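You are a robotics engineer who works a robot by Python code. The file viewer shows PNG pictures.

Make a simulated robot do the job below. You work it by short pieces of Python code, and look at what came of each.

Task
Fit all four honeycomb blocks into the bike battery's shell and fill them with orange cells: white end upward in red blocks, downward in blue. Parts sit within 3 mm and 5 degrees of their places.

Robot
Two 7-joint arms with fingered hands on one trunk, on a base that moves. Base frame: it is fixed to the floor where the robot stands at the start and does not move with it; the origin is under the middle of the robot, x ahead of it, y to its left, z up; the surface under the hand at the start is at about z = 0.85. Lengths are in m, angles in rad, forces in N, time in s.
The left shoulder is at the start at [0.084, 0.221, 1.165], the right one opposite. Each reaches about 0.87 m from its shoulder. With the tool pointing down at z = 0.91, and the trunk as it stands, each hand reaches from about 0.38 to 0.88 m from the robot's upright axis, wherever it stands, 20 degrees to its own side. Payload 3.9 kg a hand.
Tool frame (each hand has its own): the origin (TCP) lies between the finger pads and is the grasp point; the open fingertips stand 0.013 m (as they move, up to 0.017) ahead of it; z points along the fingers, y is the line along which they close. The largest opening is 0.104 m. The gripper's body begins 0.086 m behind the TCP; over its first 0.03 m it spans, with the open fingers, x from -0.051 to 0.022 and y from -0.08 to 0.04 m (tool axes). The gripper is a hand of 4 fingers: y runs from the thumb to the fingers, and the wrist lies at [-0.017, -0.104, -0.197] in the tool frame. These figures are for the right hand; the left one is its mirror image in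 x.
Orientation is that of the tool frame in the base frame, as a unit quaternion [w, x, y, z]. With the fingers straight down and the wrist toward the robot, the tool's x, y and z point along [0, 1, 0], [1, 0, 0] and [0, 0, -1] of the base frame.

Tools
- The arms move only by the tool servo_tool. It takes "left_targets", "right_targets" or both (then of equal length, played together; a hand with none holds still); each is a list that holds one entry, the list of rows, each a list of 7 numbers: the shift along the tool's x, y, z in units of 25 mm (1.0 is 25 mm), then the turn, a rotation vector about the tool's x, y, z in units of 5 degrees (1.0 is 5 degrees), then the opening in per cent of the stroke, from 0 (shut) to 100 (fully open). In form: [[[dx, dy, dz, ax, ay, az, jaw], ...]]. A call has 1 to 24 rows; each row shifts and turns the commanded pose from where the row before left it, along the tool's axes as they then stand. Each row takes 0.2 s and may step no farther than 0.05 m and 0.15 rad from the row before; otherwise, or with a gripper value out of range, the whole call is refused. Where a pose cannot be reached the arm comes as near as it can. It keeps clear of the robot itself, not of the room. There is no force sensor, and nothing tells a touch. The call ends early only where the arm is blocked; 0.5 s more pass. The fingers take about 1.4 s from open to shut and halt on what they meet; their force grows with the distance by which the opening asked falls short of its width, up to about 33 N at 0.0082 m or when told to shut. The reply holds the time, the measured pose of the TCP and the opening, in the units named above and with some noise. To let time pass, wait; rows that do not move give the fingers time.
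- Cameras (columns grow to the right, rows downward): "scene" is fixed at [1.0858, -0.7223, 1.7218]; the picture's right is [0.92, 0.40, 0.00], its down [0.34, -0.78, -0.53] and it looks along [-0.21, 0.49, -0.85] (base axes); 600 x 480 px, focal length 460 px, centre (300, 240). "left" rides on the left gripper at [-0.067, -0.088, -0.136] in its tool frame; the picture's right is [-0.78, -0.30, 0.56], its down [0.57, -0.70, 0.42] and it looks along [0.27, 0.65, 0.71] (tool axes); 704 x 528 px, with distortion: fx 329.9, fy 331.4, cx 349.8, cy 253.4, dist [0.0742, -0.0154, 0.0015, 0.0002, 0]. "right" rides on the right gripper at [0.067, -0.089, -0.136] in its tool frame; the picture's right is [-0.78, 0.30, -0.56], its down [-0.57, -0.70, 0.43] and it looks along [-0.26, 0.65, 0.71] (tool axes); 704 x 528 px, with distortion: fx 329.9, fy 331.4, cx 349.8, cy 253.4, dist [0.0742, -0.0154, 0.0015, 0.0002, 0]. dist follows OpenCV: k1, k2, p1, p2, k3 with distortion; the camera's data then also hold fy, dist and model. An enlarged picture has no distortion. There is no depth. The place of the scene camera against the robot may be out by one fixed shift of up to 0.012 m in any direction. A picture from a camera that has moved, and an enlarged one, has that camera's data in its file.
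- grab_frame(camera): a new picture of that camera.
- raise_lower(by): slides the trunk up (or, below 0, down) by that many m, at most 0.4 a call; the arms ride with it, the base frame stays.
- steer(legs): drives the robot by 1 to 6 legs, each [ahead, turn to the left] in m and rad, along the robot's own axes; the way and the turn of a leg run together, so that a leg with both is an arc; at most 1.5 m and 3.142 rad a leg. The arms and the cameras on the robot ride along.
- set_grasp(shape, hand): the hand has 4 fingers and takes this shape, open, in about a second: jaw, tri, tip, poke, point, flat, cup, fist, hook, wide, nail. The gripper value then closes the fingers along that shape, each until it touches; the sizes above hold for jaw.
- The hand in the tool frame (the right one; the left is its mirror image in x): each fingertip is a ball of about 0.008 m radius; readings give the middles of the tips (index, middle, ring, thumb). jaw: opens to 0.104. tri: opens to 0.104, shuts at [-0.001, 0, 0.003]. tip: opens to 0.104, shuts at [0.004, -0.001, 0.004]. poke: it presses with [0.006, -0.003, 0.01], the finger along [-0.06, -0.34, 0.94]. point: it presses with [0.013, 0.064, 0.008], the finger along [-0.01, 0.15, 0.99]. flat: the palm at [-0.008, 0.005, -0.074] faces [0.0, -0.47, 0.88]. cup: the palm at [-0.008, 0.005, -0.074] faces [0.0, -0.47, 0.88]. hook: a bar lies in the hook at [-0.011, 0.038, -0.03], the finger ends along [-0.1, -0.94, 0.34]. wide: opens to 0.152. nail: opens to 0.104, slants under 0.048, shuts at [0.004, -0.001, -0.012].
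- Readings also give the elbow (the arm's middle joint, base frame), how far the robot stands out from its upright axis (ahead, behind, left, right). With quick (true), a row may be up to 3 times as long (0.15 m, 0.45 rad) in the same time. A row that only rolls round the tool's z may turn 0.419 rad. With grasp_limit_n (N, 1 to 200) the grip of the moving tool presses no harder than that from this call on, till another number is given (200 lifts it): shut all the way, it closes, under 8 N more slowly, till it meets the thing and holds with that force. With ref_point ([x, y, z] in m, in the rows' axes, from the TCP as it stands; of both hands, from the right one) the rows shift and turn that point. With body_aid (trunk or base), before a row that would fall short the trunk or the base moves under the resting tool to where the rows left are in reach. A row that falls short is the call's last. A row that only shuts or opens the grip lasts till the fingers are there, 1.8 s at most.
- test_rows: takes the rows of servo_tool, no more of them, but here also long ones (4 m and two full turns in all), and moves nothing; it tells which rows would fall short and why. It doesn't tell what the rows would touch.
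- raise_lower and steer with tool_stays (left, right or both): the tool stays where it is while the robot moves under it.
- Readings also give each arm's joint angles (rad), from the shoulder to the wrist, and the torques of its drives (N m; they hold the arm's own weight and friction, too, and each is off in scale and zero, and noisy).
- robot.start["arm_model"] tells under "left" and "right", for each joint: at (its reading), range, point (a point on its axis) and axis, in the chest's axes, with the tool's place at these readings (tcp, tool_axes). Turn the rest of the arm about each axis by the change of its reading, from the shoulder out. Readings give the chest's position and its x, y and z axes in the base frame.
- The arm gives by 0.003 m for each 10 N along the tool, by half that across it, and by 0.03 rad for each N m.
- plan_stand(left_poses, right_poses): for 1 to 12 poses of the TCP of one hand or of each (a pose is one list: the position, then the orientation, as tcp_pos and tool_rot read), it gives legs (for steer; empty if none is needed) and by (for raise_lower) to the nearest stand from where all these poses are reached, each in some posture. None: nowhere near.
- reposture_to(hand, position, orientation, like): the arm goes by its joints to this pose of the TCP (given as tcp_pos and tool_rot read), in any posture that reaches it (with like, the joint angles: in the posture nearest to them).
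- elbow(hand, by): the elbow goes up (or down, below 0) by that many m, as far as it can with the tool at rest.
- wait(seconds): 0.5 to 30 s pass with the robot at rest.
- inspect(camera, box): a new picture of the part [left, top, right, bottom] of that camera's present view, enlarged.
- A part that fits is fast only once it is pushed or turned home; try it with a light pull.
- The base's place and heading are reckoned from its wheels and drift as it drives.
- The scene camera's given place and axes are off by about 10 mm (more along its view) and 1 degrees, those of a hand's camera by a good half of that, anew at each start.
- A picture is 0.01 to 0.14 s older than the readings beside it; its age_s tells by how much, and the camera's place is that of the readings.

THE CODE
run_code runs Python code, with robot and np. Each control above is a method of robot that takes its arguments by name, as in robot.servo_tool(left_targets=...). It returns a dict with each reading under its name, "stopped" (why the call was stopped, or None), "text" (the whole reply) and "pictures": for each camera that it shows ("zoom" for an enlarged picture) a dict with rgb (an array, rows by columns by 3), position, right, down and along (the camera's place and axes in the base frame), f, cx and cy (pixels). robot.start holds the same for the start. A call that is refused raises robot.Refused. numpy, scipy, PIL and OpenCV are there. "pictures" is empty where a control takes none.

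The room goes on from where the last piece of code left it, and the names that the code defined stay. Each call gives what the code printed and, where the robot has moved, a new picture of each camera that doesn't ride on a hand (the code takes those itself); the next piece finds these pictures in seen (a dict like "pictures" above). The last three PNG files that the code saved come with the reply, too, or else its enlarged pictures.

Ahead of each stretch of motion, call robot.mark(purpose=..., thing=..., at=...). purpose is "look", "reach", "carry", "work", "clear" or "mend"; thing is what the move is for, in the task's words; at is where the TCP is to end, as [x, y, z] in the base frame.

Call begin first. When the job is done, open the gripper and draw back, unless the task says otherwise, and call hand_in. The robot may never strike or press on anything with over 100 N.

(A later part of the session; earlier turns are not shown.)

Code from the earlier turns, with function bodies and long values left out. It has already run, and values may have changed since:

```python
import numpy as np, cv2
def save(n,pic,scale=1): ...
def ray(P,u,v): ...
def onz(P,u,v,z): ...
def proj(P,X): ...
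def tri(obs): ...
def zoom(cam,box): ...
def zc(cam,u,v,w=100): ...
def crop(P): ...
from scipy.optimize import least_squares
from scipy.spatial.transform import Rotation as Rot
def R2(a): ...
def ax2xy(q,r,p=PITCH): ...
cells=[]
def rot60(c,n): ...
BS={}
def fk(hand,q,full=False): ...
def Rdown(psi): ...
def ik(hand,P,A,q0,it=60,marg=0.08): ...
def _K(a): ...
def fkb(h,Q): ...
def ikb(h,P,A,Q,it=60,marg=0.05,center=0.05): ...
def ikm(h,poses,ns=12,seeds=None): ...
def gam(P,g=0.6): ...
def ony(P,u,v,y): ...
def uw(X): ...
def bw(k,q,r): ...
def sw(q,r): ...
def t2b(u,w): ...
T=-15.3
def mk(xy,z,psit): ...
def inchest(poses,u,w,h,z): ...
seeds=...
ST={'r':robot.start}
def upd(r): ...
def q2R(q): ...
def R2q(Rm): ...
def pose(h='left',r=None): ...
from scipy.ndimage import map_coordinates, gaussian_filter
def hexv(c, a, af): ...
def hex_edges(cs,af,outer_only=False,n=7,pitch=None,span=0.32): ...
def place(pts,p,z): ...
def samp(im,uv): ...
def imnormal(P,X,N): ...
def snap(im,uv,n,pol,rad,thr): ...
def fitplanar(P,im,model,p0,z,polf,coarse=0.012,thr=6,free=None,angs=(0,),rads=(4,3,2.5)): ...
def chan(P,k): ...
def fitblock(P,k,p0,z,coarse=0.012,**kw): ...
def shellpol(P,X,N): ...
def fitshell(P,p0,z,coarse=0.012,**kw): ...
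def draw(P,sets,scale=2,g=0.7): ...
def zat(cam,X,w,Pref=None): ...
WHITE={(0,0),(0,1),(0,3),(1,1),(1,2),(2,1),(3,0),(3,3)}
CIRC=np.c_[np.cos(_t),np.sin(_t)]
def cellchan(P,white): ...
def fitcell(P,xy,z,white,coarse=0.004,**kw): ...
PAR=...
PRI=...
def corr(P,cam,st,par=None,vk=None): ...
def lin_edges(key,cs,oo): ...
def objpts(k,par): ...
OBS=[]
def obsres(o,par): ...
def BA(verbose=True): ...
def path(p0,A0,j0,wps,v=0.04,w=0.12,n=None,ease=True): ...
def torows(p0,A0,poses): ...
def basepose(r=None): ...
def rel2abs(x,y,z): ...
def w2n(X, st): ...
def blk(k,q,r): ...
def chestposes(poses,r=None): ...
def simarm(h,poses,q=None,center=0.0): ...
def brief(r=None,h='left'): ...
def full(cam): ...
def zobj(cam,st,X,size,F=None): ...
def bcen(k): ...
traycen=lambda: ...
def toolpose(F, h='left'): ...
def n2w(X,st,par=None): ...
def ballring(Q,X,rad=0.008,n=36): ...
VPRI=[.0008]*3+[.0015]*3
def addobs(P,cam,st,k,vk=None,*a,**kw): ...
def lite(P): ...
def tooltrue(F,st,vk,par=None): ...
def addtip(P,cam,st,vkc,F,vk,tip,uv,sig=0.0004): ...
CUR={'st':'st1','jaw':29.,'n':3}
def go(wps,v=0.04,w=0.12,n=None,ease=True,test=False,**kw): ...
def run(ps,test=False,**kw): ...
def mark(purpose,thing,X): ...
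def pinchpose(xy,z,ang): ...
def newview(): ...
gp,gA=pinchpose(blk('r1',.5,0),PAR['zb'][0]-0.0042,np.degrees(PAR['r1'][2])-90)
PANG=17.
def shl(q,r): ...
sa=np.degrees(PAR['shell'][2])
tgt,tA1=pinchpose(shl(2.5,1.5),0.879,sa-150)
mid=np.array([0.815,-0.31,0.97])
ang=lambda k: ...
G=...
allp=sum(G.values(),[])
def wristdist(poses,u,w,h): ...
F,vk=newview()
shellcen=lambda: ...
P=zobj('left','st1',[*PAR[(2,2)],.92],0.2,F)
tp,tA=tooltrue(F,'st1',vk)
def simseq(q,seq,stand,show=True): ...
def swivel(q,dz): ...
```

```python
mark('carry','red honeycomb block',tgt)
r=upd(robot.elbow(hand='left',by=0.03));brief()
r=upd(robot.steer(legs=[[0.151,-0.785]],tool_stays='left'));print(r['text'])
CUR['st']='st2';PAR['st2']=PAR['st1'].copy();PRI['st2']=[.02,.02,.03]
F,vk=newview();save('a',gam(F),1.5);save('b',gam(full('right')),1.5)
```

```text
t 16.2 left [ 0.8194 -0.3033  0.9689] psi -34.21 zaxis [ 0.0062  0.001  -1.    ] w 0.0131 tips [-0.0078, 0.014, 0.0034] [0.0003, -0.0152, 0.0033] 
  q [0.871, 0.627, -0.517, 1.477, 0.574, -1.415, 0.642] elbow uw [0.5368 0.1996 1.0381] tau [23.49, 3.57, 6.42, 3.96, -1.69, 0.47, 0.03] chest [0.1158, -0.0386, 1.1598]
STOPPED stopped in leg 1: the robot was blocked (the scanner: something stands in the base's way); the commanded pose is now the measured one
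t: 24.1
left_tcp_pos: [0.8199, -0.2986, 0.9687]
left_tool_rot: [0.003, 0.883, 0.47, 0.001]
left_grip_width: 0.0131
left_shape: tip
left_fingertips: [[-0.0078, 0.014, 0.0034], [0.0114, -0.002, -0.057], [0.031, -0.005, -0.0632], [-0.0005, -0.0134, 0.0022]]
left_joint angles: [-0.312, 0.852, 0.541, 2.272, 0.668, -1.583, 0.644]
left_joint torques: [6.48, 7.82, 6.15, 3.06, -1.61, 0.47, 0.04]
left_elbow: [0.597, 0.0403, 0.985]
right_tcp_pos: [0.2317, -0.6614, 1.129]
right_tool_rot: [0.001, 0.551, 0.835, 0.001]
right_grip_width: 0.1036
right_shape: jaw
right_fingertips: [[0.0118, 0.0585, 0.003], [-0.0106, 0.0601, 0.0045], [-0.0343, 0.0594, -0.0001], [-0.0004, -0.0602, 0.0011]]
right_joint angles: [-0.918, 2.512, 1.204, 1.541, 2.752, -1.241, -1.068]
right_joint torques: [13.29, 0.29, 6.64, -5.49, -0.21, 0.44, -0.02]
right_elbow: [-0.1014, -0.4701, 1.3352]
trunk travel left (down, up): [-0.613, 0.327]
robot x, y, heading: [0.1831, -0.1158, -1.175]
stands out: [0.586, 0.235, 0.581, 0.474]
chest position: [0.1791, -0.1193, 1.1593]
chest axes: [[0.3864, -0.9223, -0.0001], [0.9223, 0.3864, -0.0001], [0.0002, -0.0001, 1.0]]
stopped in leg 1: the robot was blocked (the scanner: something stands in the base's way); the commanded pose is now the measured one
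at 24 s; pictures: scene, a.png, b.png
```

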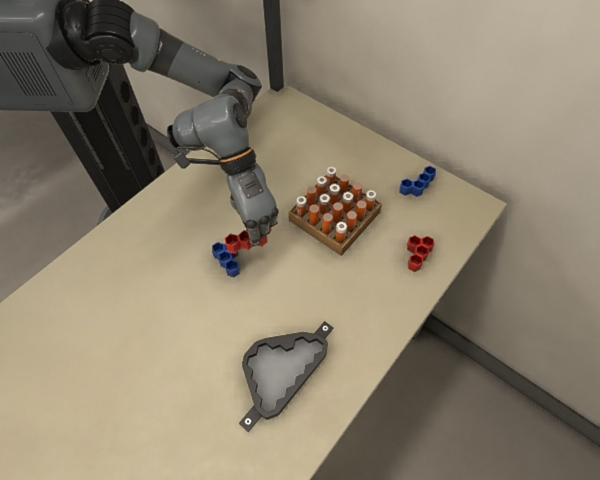

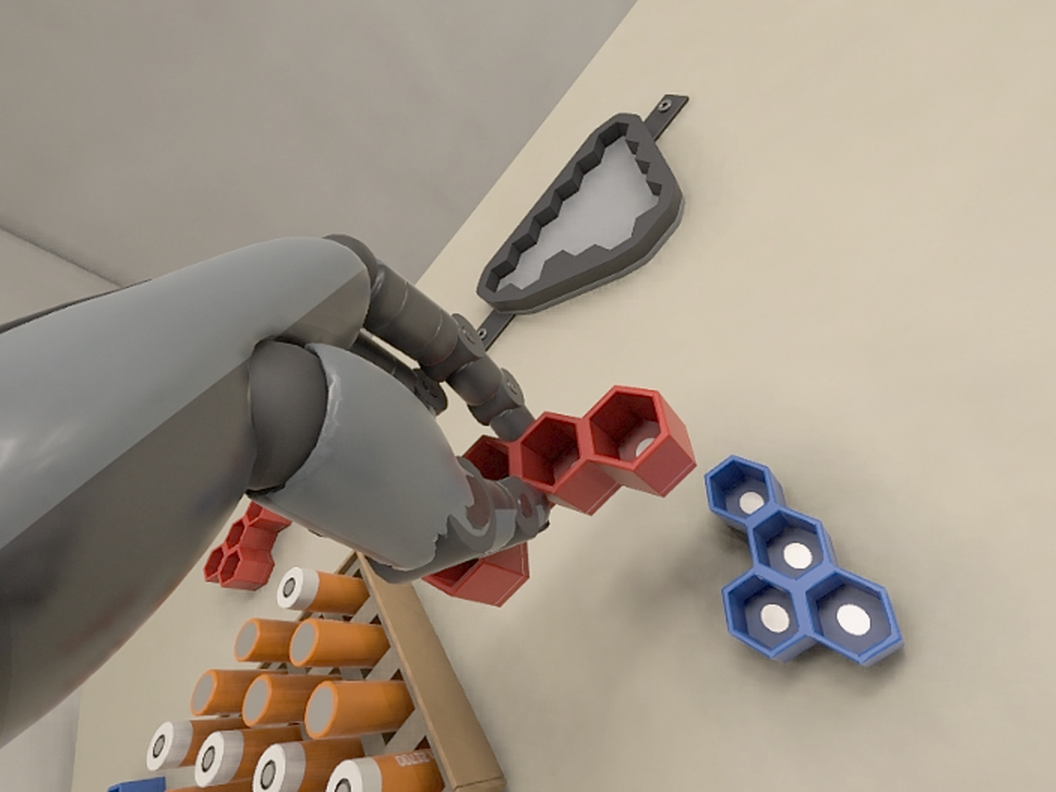

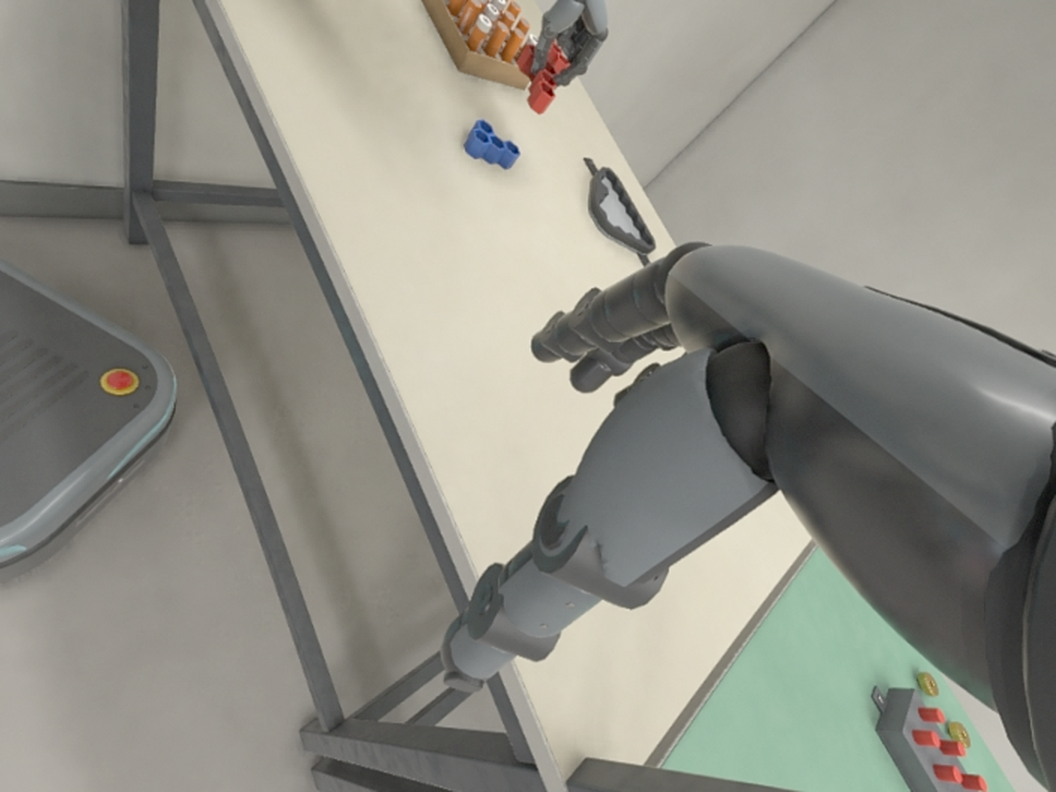

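```python
PAR['st2']=np.array([-0.0035,-0.0115,-0.012])
P=zobj('left','st2',bcen('b1'),0.11,F);addobs(P,'left','st2','b1',vk,.008)
P=zobj('left','st2',bcen('r2'),0.13,F);addobs(P,'left','st2','r2',vk,.012)
BA(False)
P=zobj('left','st2',shellcen(),0.2,F);addobs(P,'left','st2','shell',vk,.004)
P=zobj('left','st2',[*PAR[(2,2)],.92],0.2,F)
for k in [(3,3),(2,3),(1,3),(3,2),(2,2),(1,2),(3,1),(2,1),(3,0)]: addobs(P,'left','st2',k,vk,quiet=True)
BA(False);print(PAR['st2'])
CUR['p'],CUR['A']=tooltrue(F,'st2',vk);print(CUR['p'])
b=basepose();bw_=uw(n2w([b[0],b[1],0],'st2'));hh=np.degrees(b[2]+PAR['st2'][2])-T;print(bw_,hh)
for h,fw in [(hh,0),(-65,0),(-72,0),(-72,.03),(-72,.05),(-80,.03)]:
    u=bw_[0]+fw*np.cos(np.radians(h));w=bw_[1]+fw*np.sin(np.radians(h))
    Q,s=ikm('left',inchest(allp,u,w,h,1.16),seeds=seeds+[ST['r']['left_joint angles']]);d=np.array(wristdist(allp,u,w,h))
    i=0;out=''
    for k in G: sl=slice(i,i+len(G[k]));out+=f" {k}:{np.round(s[sl].min(),2)}/{d[sl].min():.2f}-{d[sl].max():.3f}"; i+=len(G[k])
    print(round(h),fw,out)
Hb=zobj('left','st2',CUR['p']+[0,0,-.015],0.13,F);save('a',gam(Hb),2)
save('b',gam(zobj('scene','st2',CUR['p'],0.1)),1.5);save('c',gam(zobj('right','st2',CUR['p'],0.1)),1.5)
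```

```text
left b1 d mm [1.65 1.41] [2.6426 0.0221 0.0271] frac 0.94 rms 0.23 
left r2 d mm [2.06 4.4 ] [1.3896 0.022  0.0271] frac 0.9 rms 0.21 
left shell d mm [ 0.52 -0.32] [1.3002 0.0272 0.027 ] frac 0.87 rms 0.32 
[-0.0047 -0.0136 -0.0181]
[ 0.8148 -0.3092  0.9694]
[ 0.2061 -0.0644  0.    ] -53.058512409240166
-53 0  r1:1.1/0.57-0.575 b2h:-0.02/0.58-0.675 r2a:0.7/0.61-0.614 b1h:0.18/0.31-0.589 tray:0.45/0.38-0.520 shell:0.93/0.54-0.616
-65 0  r1:0.86/0.55-0.556 b2h:0.22/0.59-0.645 r2a:0.75/0.58-0.617 b1h:0.3/0.30-0.566 tray:0.53/0.39-0.533 shell:0.76/0.51-0.590
-72 0  r1:0.76/0.55-0.551 b2h:0.29/0.60-0.632 r2a:0.68/0.57-0.624 b1h:0.31/0.30-0.559 tray:0.51/0.40-0.548 shell:0.62/0.50-0.580
-72 0.03  r1:0.71/0.53-0.540 b2h:0.32/0.60-0.614 r2a:0.67/0.55-0.626 b1h:0.3/0.29-0.545 tray:0.49/0.41-0.557 shell:0.59/0.49-0.564
-72 0.05  r1:0.68/0.53-0.533 b2h:0.34/0.60-0.615 r2a:0.65/0.54-0.628 b1h:0.3/0.29-0.536 tray:0.46/0.41-0.564 shell:0.57/0.48-0.554
-80 0.03  r1:0.63/0.54-0.546 b2h:0.36/0.60-0.634 r2a:0.36/0.55-0.645 b1h:0.37/0.30-0.548 tray:0.42/0.43-0.583 shell:0.59/0.49-0.564
at 24 s; pictures: a.png, b.png, c.png
```

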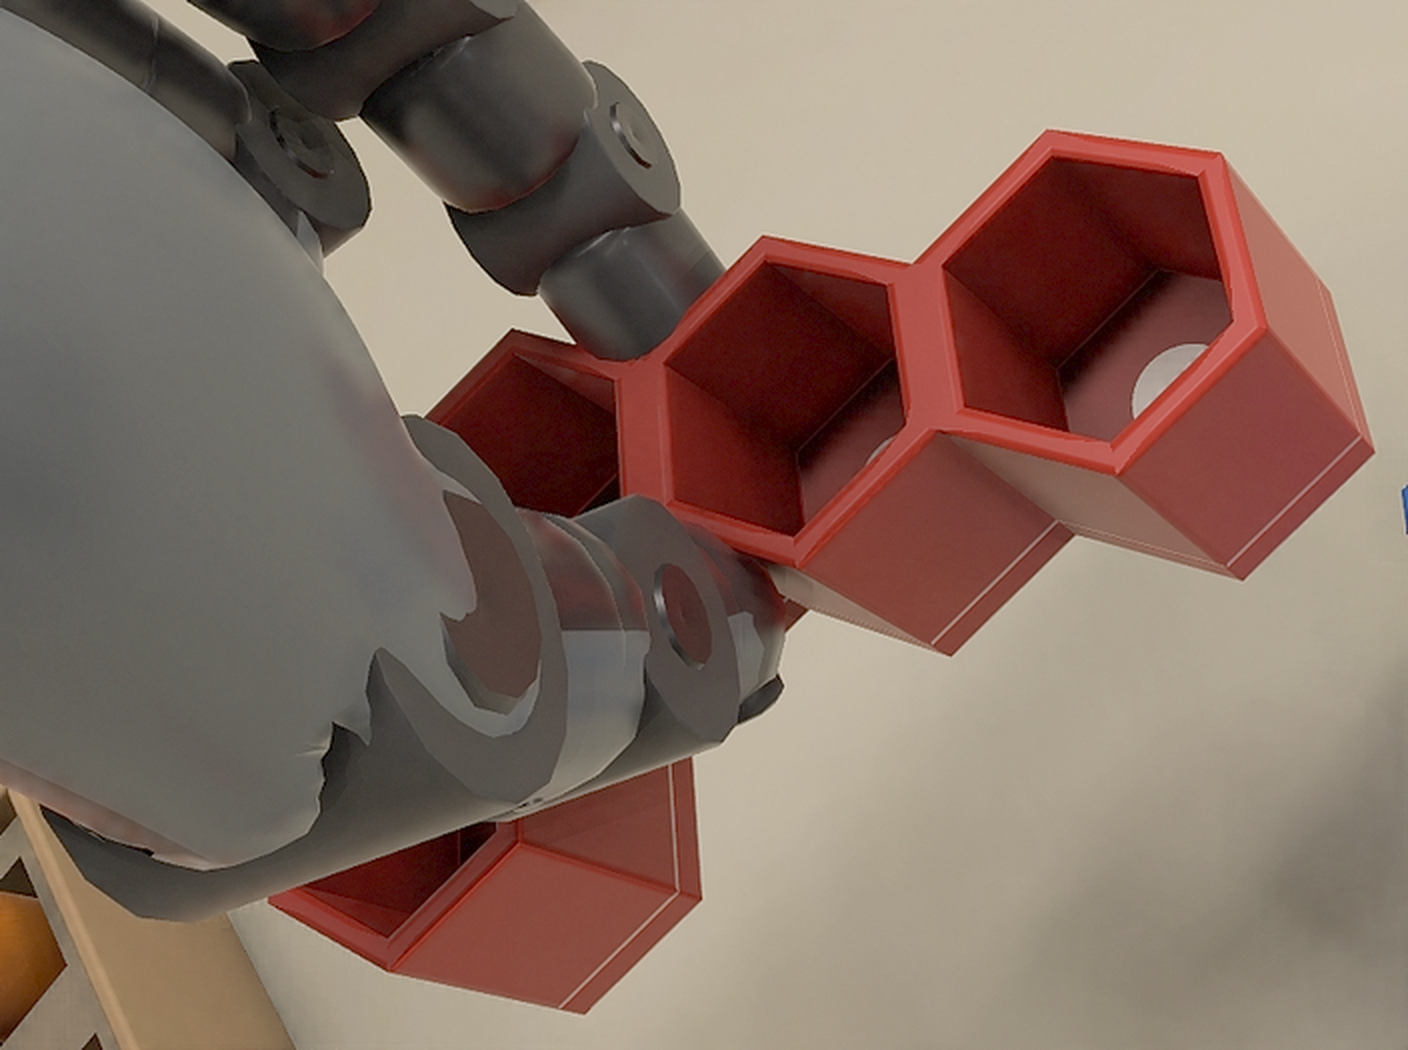

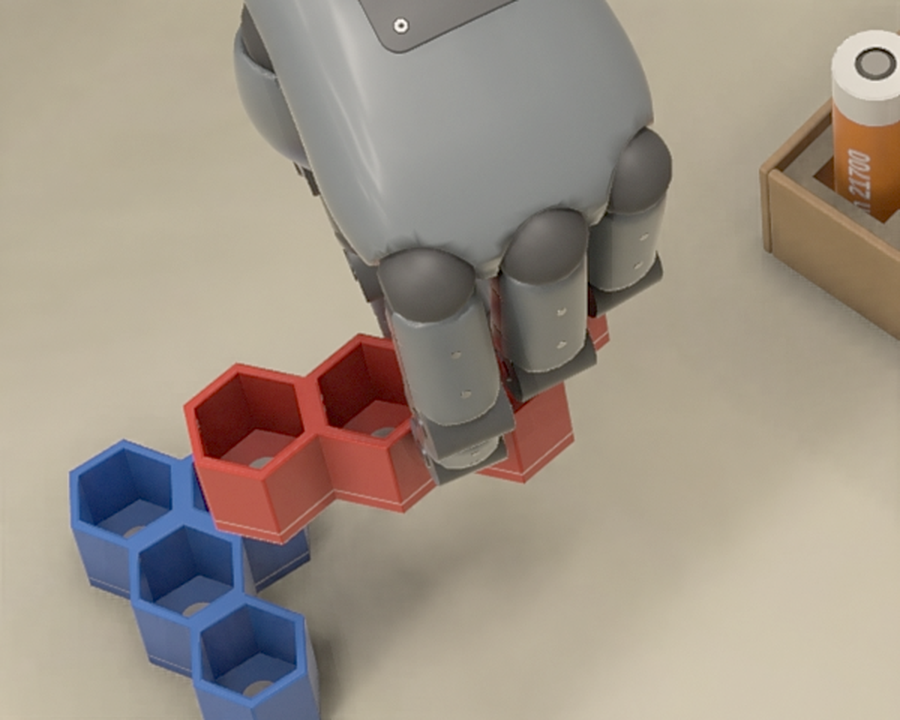

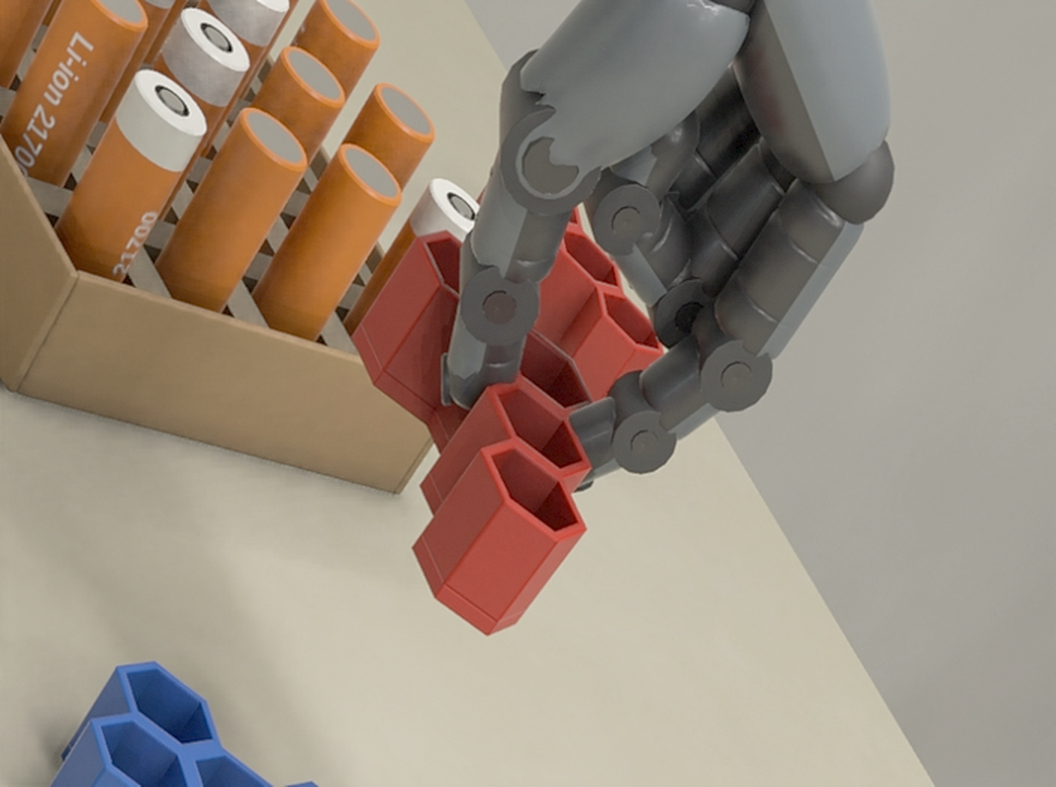

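```python
HB=0.028;AFO=0.0266
def blockmodel(k,afo=None):
    afo=afo or AFO;cs=BS[k[:2]]
    ip,inn=hex_edges(cs,0.022,n=9,pitch=0.027);IP=np.c_[ip,np.zeros(len(ip))];IT=np.c_[-inn[:,1],inn[:,0],np.zeros(len(ip))];IN=np.c_[inn,np.zeros(len(ip))]
    op,on=hex_edges(cs,afo,True,n=7,pitch=0.027);ot=np.c_[-on[:,1],on[:,0],np.zeros(len(op))]
    OP=[np.c_[op,np.zeros(len(op))],np.c_[op,np.full(len(op),-HB)]];OT=[ot,ot];prisms=[]
    for c in cs:
        v=hexv(ax2xy(*c,0.027),0,afo);prisms.append(np.vstack([np.c_[v,np.zeros(6)],np.c_[v,np.full(6,-HB)]]))
        for x in v:
            zz=np.linspace(-.003,-HB+.003,9);OP.append(np.c_[np.tile(x,(9,1)),zz]);OT.append(np.tile([0,0,1.],(9,1)))
    return IP,IT,IN,np.vstack(OP),np.vstack(OT),prisms
def colorness(P,k):
    a=P['rgb'].astype(float)+8
    return 200*((a[...,0]-a[...,1])/a.sum(2) if k[0]=='r' else (a[...,2]-a[...,0])/a.sum(2))
def tangn(Q,X,Tn):
    uv=proj(Q,X);t=proj(Q,X+Tn*1e-4)-uv;t/=np.linalg.norm(t,axis=1)[:,None]+1e-12;return uv,np.c_[-t[:,1],t[:,0]]
def fit6(views,k,p,Rm,rads=(0.004,0.002,0.001,0.0005,0.0003),prior=(0.004,0.1),sil=True):
    IP,IT,IN,OP,OT,prisms=blockmodel(k);p=np.array(p,float);p00=p.copy();R00=Rm.copy()
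    ims=[(gaussian_filter(chan(Q,k),.8),gaussian_filter(colorness(Q,k),.8)) for Q in views]
    for it,radm in enumerate(rads):
        D=[]
        for Q,(im,cm) in zip(views,ims):
            ppm=Q['f']/((p-Q['position'])@Q['along']);rad=max(2.5,radm*ppm)
            X=IP@Rm.T+p;uv,n=tangn(Q,X,IT@Rm.T);n*=np.sign(((proj(Q,X+IN@Rm.T*1e-4)-uv)*n).sum(1))[:,None]
            off,ok=snap(gaussian_filter(im,rad/12) if rad>12 else im,uv,n,np.ones(len(uv)),rad,4 if rad<12 else 1.5);E=uv+n*off[:,None]
            ok&=(np.nan_to_num(samp(cm,E+n*2))>35)&(np.nan_to_num(samp(cm,E-n*3))>25)
            D.append((Q,IP[ok],E[ok],n[ok],ppm))
            if not sil: continue
            hulls=[cv2.convexHull(proj(Q,v@Rm.T+p).astype(np.float32)) for v in prisms]
            ins=lambda U:np.array([any(cv2.pointPolygonTest(h,(float(u),float(v)),False)>0 for h in hulls) for u,v in U])
            X=OP@Rm.T+p;uv,n=tangn(Q,X,OT@Rm.T);a=ins(uv+n*1.);b=ins(uv-n*1.);n=n*np.where(a,-1,1)[:,None];s=(a!=b)&~ins(uv+n*5)
            uv,n=uv[s],n[s];off,ok=snap(cm,uv,n,-np.ones(len(uv)),rad,10);E=uv+n*off[:,None]
            D.append((Q,OP[s][ok],E[ok],n[ok],ppm))
        def res(x):
            RR=Rot.from_rotvec(x[3:]).as_matrix()@Rm
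            return np.concatenate([((proj(Q,M@RR.T+p+x[:3])-E)*n).sum(1)/max(0.5,radm*ppm/5) for Q,M,E,n,ppm in D if len(M)]+[(p+x[:3]-p00)/prior[0],Rot.from_matrix(RR@R00.T).as_rotvec()/prior[1]])
        s=least_squares(res,np.zeros(6),loss='cauchy',x_scale=[1e-3]*3+[.02]*3);p=p+s.x[:3];Rm=Rot.from_rotvec(s.x[3:]).as_matrix()@Rm
    print('fit6 n',[len(d[1]) for d in D],'med',np.round(np.median(np.abs(s.fun)),2))
    return p,Rm,[np.vstack([proj(Q,d[1]@Rm.T+p) for d in D if d[0] is Q and len(d[1])]+[np.zeros((0,2))]) for Q in views]
def Rzd(a): return Rot.from_euler('z',a,degrees=True).as_matrix()
def heldguess(qr,pinch_rel,depth=0.004):
    # block pose from the tool pose; pinch_rel = pinch heading minus block heading
    A=CUR['A'];c=CUR['p']+A@[-0.0036,0,0.003];Rm=A@Rdown(PANG).T@Rzd(-pinch_rel)
    return c+Rm@[0,0,depth]-Rm@np.r_[ax2xy(*qr,0.027),0],Rm
def tiltinfo(Rm): return 'yaw %.2f'%np.degrees(np.arctan2(Rm[1,0],Rm[0,0])),'z axis deg',np.round(np.degrees(Rm[:2,2]),2)
bp,bR=heldguess((.5,0),-90)
V=[corr(Hb,'left','st2',None,vk),corr(zobj('scene',None,CUR['p'],.1),'scene',None)]
for vv in ([V[0]],V):
    bp1,bR1,uvs=fit6(vv,'r1',bp,bR);print(bp1,bp1-bp,tiltinfo(bR1),tiltinfo(bR))
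save('a',draw(V[0],[(uvs[0],(0,255,0))],2));save('b',draw(V[1],[(uvs[1],(0,255,0))],2))
```

```text
fit6 n [142, 112] med 0.53
[ 0.8023 -0.3224  0.9696] [ 0.0001 -0.0018 -0.0008] ('yaw 38.93', 'z axis deg', array([-1.36, -1.4 ])) ('yaw 38.05', 'z axis deg', array([-0.24,  0.02]))
fit6 n [139, 112, 93, 97] med 0.76
[ 0.802  -0.3223  0.97  ] [-0.0001 -0.0018 -0.0004] ('yaw 38.85', 'z axis deg', array([-1.38, -1.3 ])) ('yaw 38.05', 'z axis deg', array([-0.24,  0.02]))
at 24 s; pictures: a.png, b.png
```

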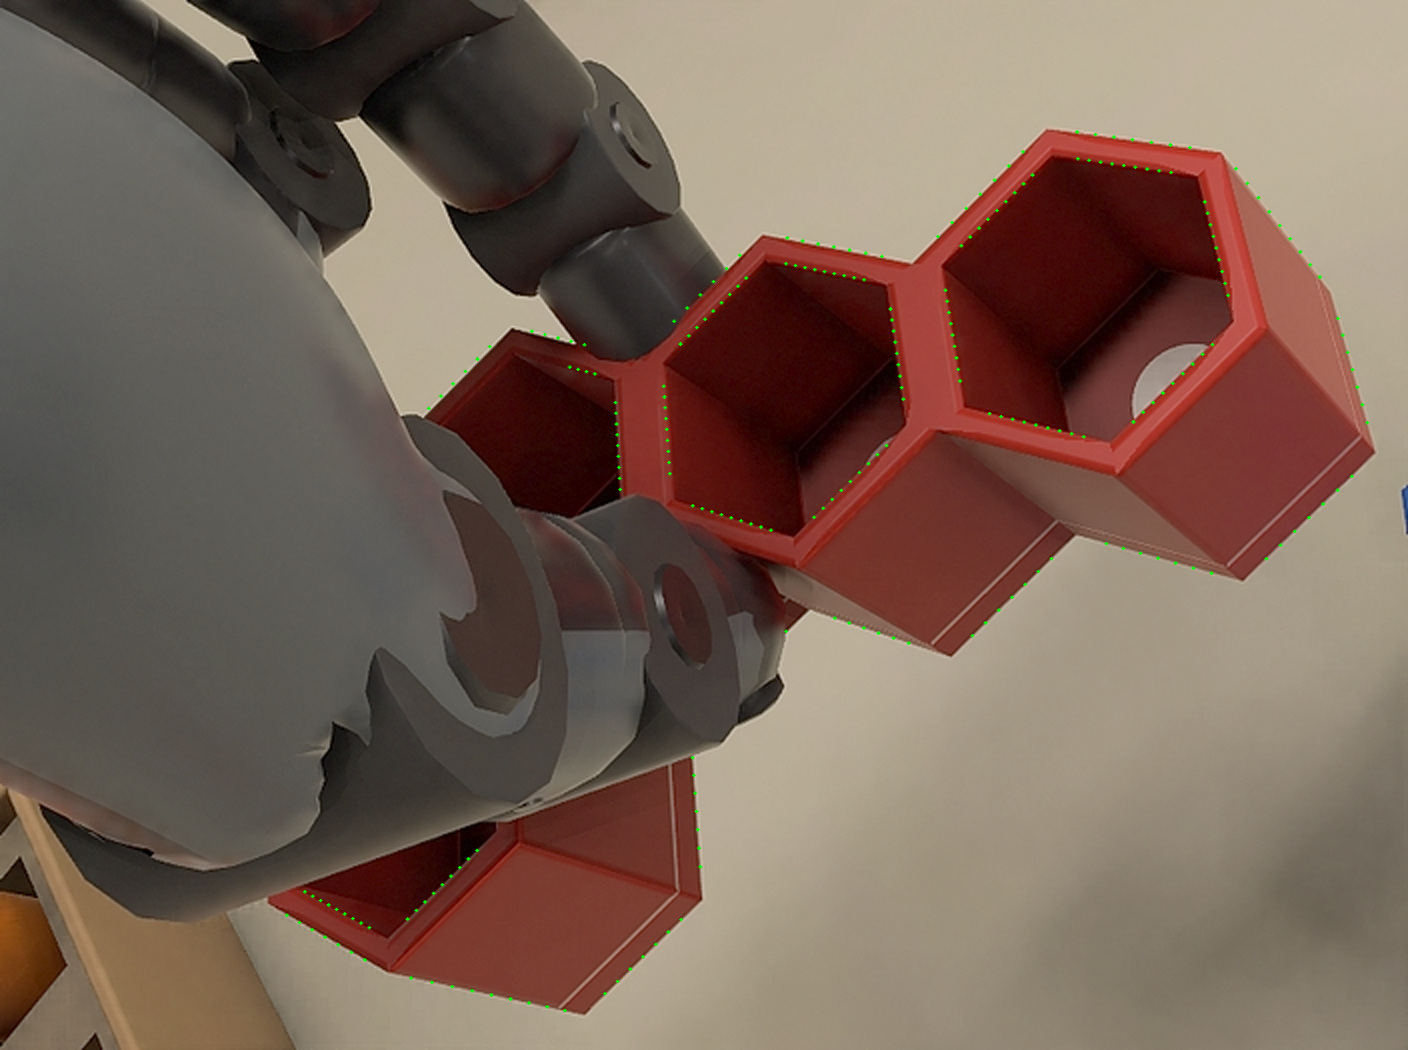

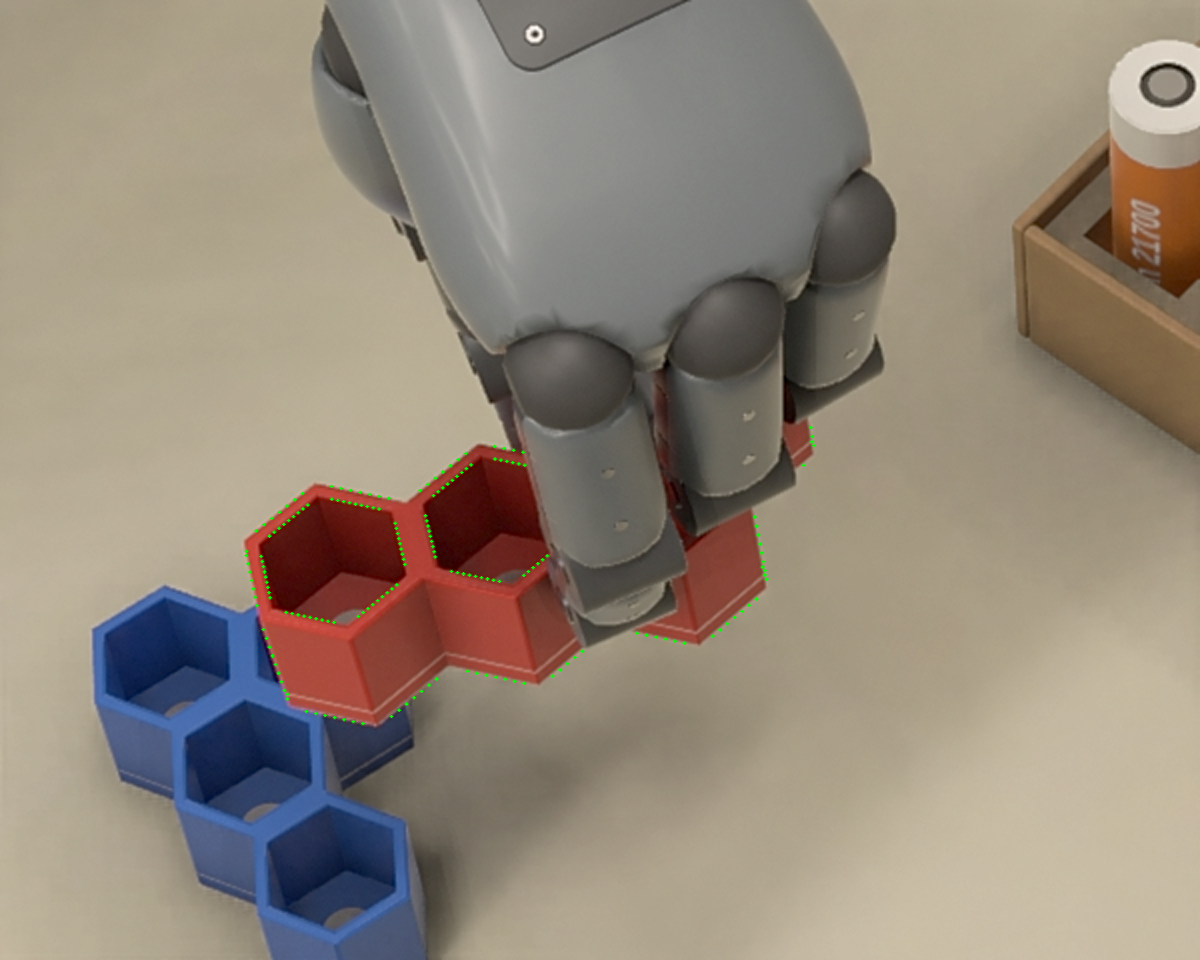

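```python
AFO=0.026
bp,bR,uvs=fit6(V,'r1',bp1,bR1,rads=(.001,.0005,.0003));print(bp,tiltinfo(bR))
SOL={'r1':(5,(2,2)),'b2':(3,(4,0)),'b1':(1,(0,2)),'r2':(0,(1,0))}
HELD={}
def sethold(p,Rm): HELD['p']=CUR['A'].T@(p-CUR['p']);HELD['R']=CUR['A'].T@Rm
def heldnow(): return CUR['p']+CUR['A']@HELD['p'],CUR['A']@HELD['R']
def toolfor(p,Rm):
    A=Rm@HELD['R'].T;return np.array(p)-A@HELD['p'],A
def btarget(k,z,d=(0,0)): return np.array([*(shl(*SOL[k][1])+d),z]),Rzd(np.degrees(PAR['shell'][2])+60*SOL[k][0])
sethold(bp,bR)
hp,hA=toolfor(*btarget('r1',0.904))
mark('carry','red honeycomb block',hp-[0,0,.02])
go([(hp+[-0.015,0.02,.025],hA,0),(hp,hA,0)],v=0.035);brief()
F,vk=newview();save('a',gam(F),1.5);save('b',gam(zobj('scene',None,hp,0.1)),1.5);save('c',gam(zobj('right','st2',hp,0.1)),1.5)
```

```text
fit6 n [139, 115, 93, 90] med 0.49
[ 0.802  -0.3223  0.97  ] ('yaw 38.93', 'z axis deg', array([-0.78, -1.57]))
t 26.1 left [ 0.9645 -0.4566  0.9021] psi -58.42 zaxis [-0.0182 -0.0239 -0.9995] w 0.0149 tips [-0.0084, 0.0135, 0.003] [0.002, -0.0144, 0.0018] 
  q [0.401, 0.99, 0.058, 1.26, 0.948, -1.166, -0.017] elbow uw [0.6818 0.0627 1.0338] tau [16.87, 11.07, 6.26, 4.45, -1.3, 0.61, 0.06] chest [0.1792, -0.1194, 1.1594]
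at 26 s; pictures: scene, a.png, b.png, c.png
```

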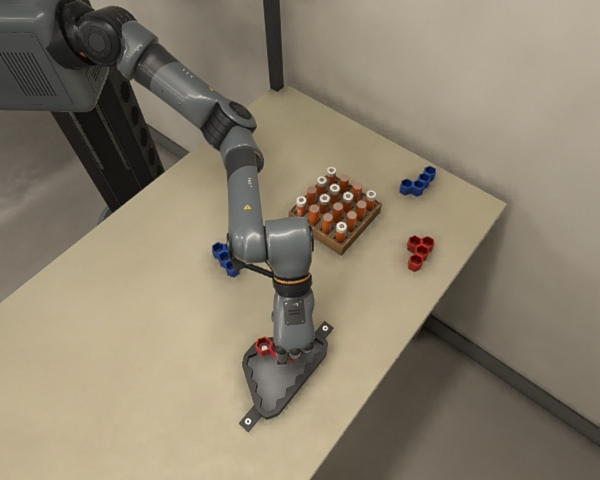

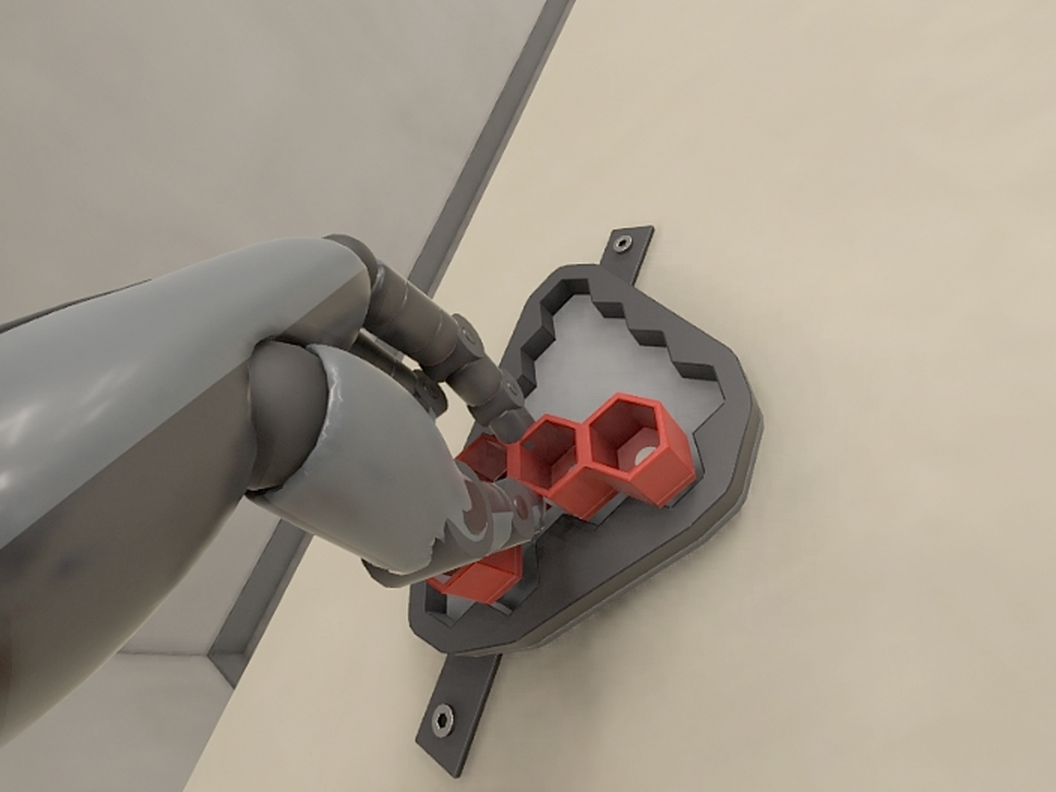

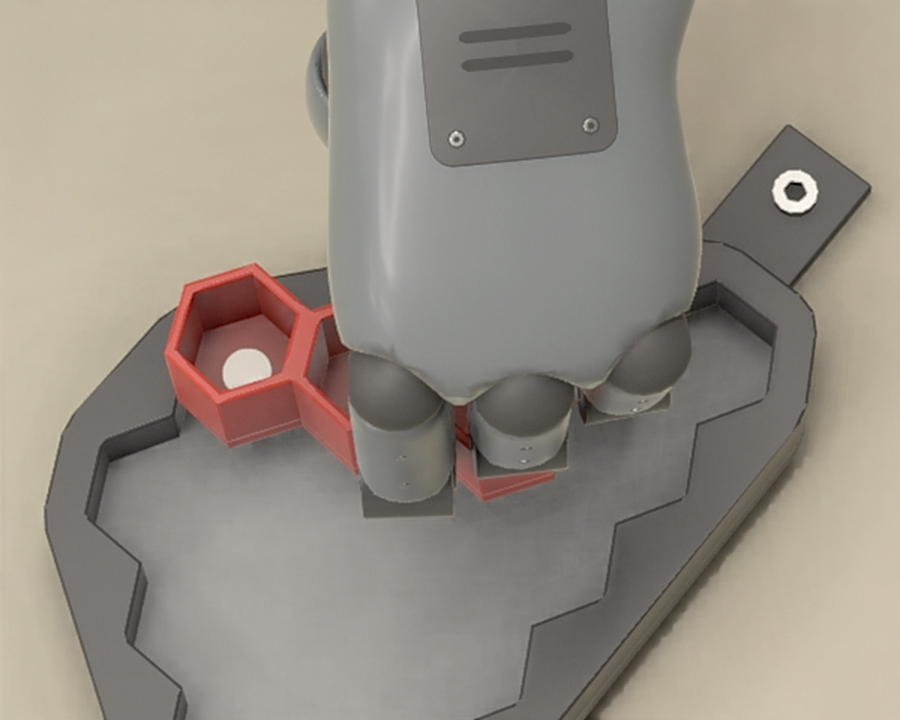

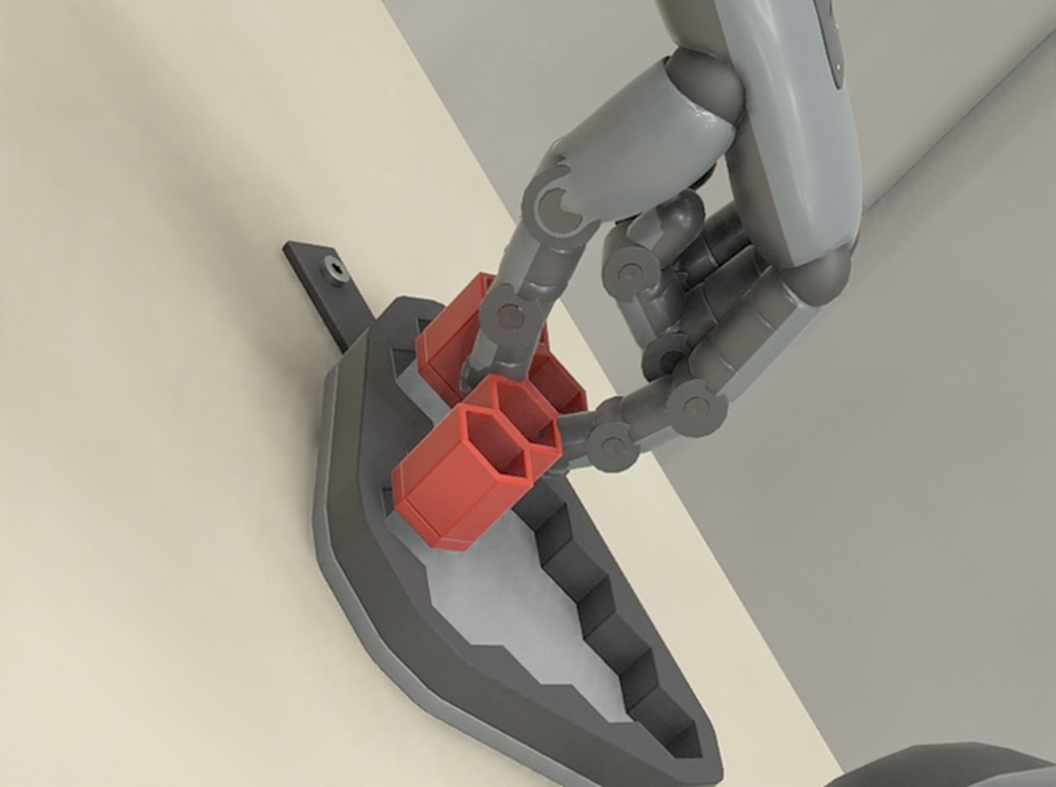

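```python
# mask of the hand in the left camera's full picture (pinch closed to half open)
HANDPOLY=np.array([(0,330),(150,270),(300,228),(350,232),(400,265),(470,310),(525,385),(545,420),(530,450),(500,455),(470,470),(540,480),(560,530),(540,560),(400,612),(360,590),(250,510),(0,760)])/1.5
def handmask(P,uv):
    # True where an undistorted zoom pixel of the left camera is free of the hand
    x=(uv[:,0]-P['cx'])/P['f'];y=(uv[:,1]-P['cy'])/P['f']
    K=np.array([[329.9,0,349.8],[0,331.4,253.4],[0,0,1]]);U=cv2.projectPoints(np.c_[x,y,np.ones(len(x))],np.zeros(3),np.zeros(3),K,np.array([0.0742,-0.0154,0.0015,0.0002,0]))[0][:,0]
    return np.array([cv2.pointPolygonTest(HANDPOLY.astype(np.float32),(float(u),float(v)),True)<-2 for u,v in U])
def satmask(P,uv):
    a=P['rgb'].astype(float)+10;s=(a.max(2)-a.min(2))/a.max(2);s=cv2.dilate(s,np.ones((7,7)));return np.nan_to_num(samp(s,uv),nan=1)<0.4
def solveview(vk):
    obs=[o for o in OBS if o['vk']==vk]
    def res(x):
        PAR[vk]=x;return np.concatenate([obsres(o,PAR) for o in obs]+[x/np.array(PRI[vk])])
    s=least_squares(res,PAR[vk].copy(),loss='soft_l1',x_scale=1e-3);PAR[vk]=s.x
    return np.sqrt(np.diag(np.linalg.inv(s.jac.T@s.jac)))
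def snapobs(P,cam,st,k,vk,rad=3,thr=5):
    # edges of a known object, searched near their predicted place, with masks
    Q=corr(P,cam,st,None,vk);X=objpts(k,PAR)
    if k=='shell': N=hex_edges(cells,1.,True)[1]@R2(PAR[k][2]).T;pol=shellpol(Q,X,N);im=chan(P,'g')
    elif isinstance(k,tuple): N=CIRC;pol=np.ones(len(X));im=cellchan(P,k in WHITE);thr=12
    else: N=hex_edges(BS[k[:2]],1.)[1]@R2(PAR[k][2]).T;pol=np.ones(len(X));im=chan(P,k)
    uv,n,sc=imnormal(Q,X,N);off,ok=snap(gaussian_filter(im,max(.7,rad/10)),uv,n,pol,rad,thr if rad<8 else thr/2);E=uv+n*off[:,None]
    if cam=='left': ok&=handmask(P,E)
    if k=='shell': ok&=satmask(P,E)
    elif not isinstance(k,tuple):
        cm=colorness(P,k);a=P['rgb'].astype(float)+8;og=(a[...,1]-a[...,2])/a.sum(2)
        ok&=(np.nan_to_num(samp(cm,E+n*2))>35)&(np.nan_to_num(samp(cm,E-n*2.5))>25)&(np.nan_to_num(samp(og,E-n*2.5),nan=1)<0.07)&(np.nan_to_num(samp(og,E+n*2),nan=1)<0.07)
    return dict(P=lite(P),cam=cam,st=st,k=k,vk=vk,E=E,n=n,ok=ok)
def localize(items,cam,st,vk,rads=(16,8,4,2.5),verbose=True):
    global OBS
    if vk not in PAR: PAR[vk]=np.zeros(6);PRI[vk]=VPRI
    for rad in rads:
        OBS=[o for o in OBS if o['vk']!=vk]+[o for o in (snapobs(P,cam,st,k,vk,rad) for P,k in items) if o['ok'].sum()>=10]
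        sd=solveview(vk)
    out=[]
    for o in OBS:
        if o['vk']==vk:
            rr=obsres(o,PAR);ok=o['ok'].copy();ok[ok]=np.abs(rr)<1.6;o['ok']=ok
            out.append((o['k'],int(ok.sum()),round(float(np.sqrt(np.mean(obsres(o,PAR)**2))),2) if ok.sum() else 0))
    OBS=[o for o in OBS if o['ok'].sum()>=8];sd=solveview(vk)
    if verbose: print(vk,np.round(PAR[vk]*1e3,2),'+-',np.round(sd*1e3,2),out)
Ps=zobj('left','st2',shellcen(),0.17,F);localize([(Ps,'shell')],'left','st2',vk)
Pr=zobj('right','st2',shellcen(),0.17);localize([(Pr,'shell')],'right','st2','vR10')
Pr2=zobj('right','st2',bcen('b1'),0.17);localize([(Pr,'shell'),(Pr2,'b1')],'right','st2','vR10')
BA(False);print(PAR['shell'],PAR['zs'],PAR['afs'],PAR['st2'],PAR[vk]*1e3)
tp,tA=tooltrue(F,'st2',vk);print('true-cmd',(tp-CUR['p'])*1e3,Rot.from_matrix(tA@CUR['A'].T).as_rotvec());CUR['p'],CUR['A']=tp,tA
Hb=zobj('left','st2',CUR['p']+[0,0,-.015],0.13,F)
V=[corr(Hb,'left','st2',None,vk),corr(zobj('scene',None,CUR['p'],.1),'scene',None),corr(Pr,'right','st2',None,'vR10')]
for vv in ([V[0]],V):
    bp,bR,uvs=fit6(vv,'r1',*heldnow());print(bp,(bp-btarget('r1',.904)[0])*1e3,tiltinfo(bR),tiltinfo(btarget('r1',.9)[1]))
o=[o for o in OBS if o['vk']==vk][0];Q=corr(Ps,'left','st2',None,vk)
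save('a',draw(Ps,[(proj(Q,objpts('shell',PAR)),(255,255,0)),(o['E'][o['ok']],(0,255,0))],2));save('b',draw(V[1],[(uvs[1],(0,255,0))],2));save('c',draw(V[2],[(uvs[2],(0,255,0))],2))
```

```text
vL10 [-0.71 -1.42 -0.25 -0.22 -1.49  0.01] +- [0.29 0.22 0.32 1.15 1.79 0.82] [('shell', 99, 0.35)]
vR10 [44.62  3.2   0.39  4.63 25.91  0.57] +- [1.42 1.41 0.92 2.04 1.03 1.5 ] [('shell', 68, 0.71)]
vR10 [ 62.42  -0.05 -19.73  20.8   16.24   0.78] +- [0.59 0.7  1.49 1.27 1.52 0.88] [('shell', 59, 0.71), ('b1', 38, 1.06)]
[ 0.9676 -0.5749  1.2962] [0.8695] [0.0277] [ 0.0004 -0.0183 -0.0242] [-1.8717 -1.34   -0.6577 -0.7729 -0.1299  2.6624]
true-cmd [ 4.0529 -7.2472 -0.9685] [ 0.0046 -0.005  -0.0038]
fit6 n [130, 109] med 0.51
[ 0.9436 -0.4823  0.905 ] [-0.6678  0.8264  0.9779] ('yaw 10.42', 'z axis deg', array([-0.63, -0.58])) ('yaw 14.27', 'z axis deg', array([-0.,  0.]))
fit6 n [122, 64, 49, 64, 29, 21] med 1.48
[ 0.9446 -0.4828  0.9029] [ 0.259   0.3231 -1.0783] ('yaw 11.42', 'z axis deg', array([-2.18,  3.17])) ('yaw 14.27', 'z axis deg', array([-0.,  0.]))
at 26 s; pictures: a.png, b.png, c.png
```

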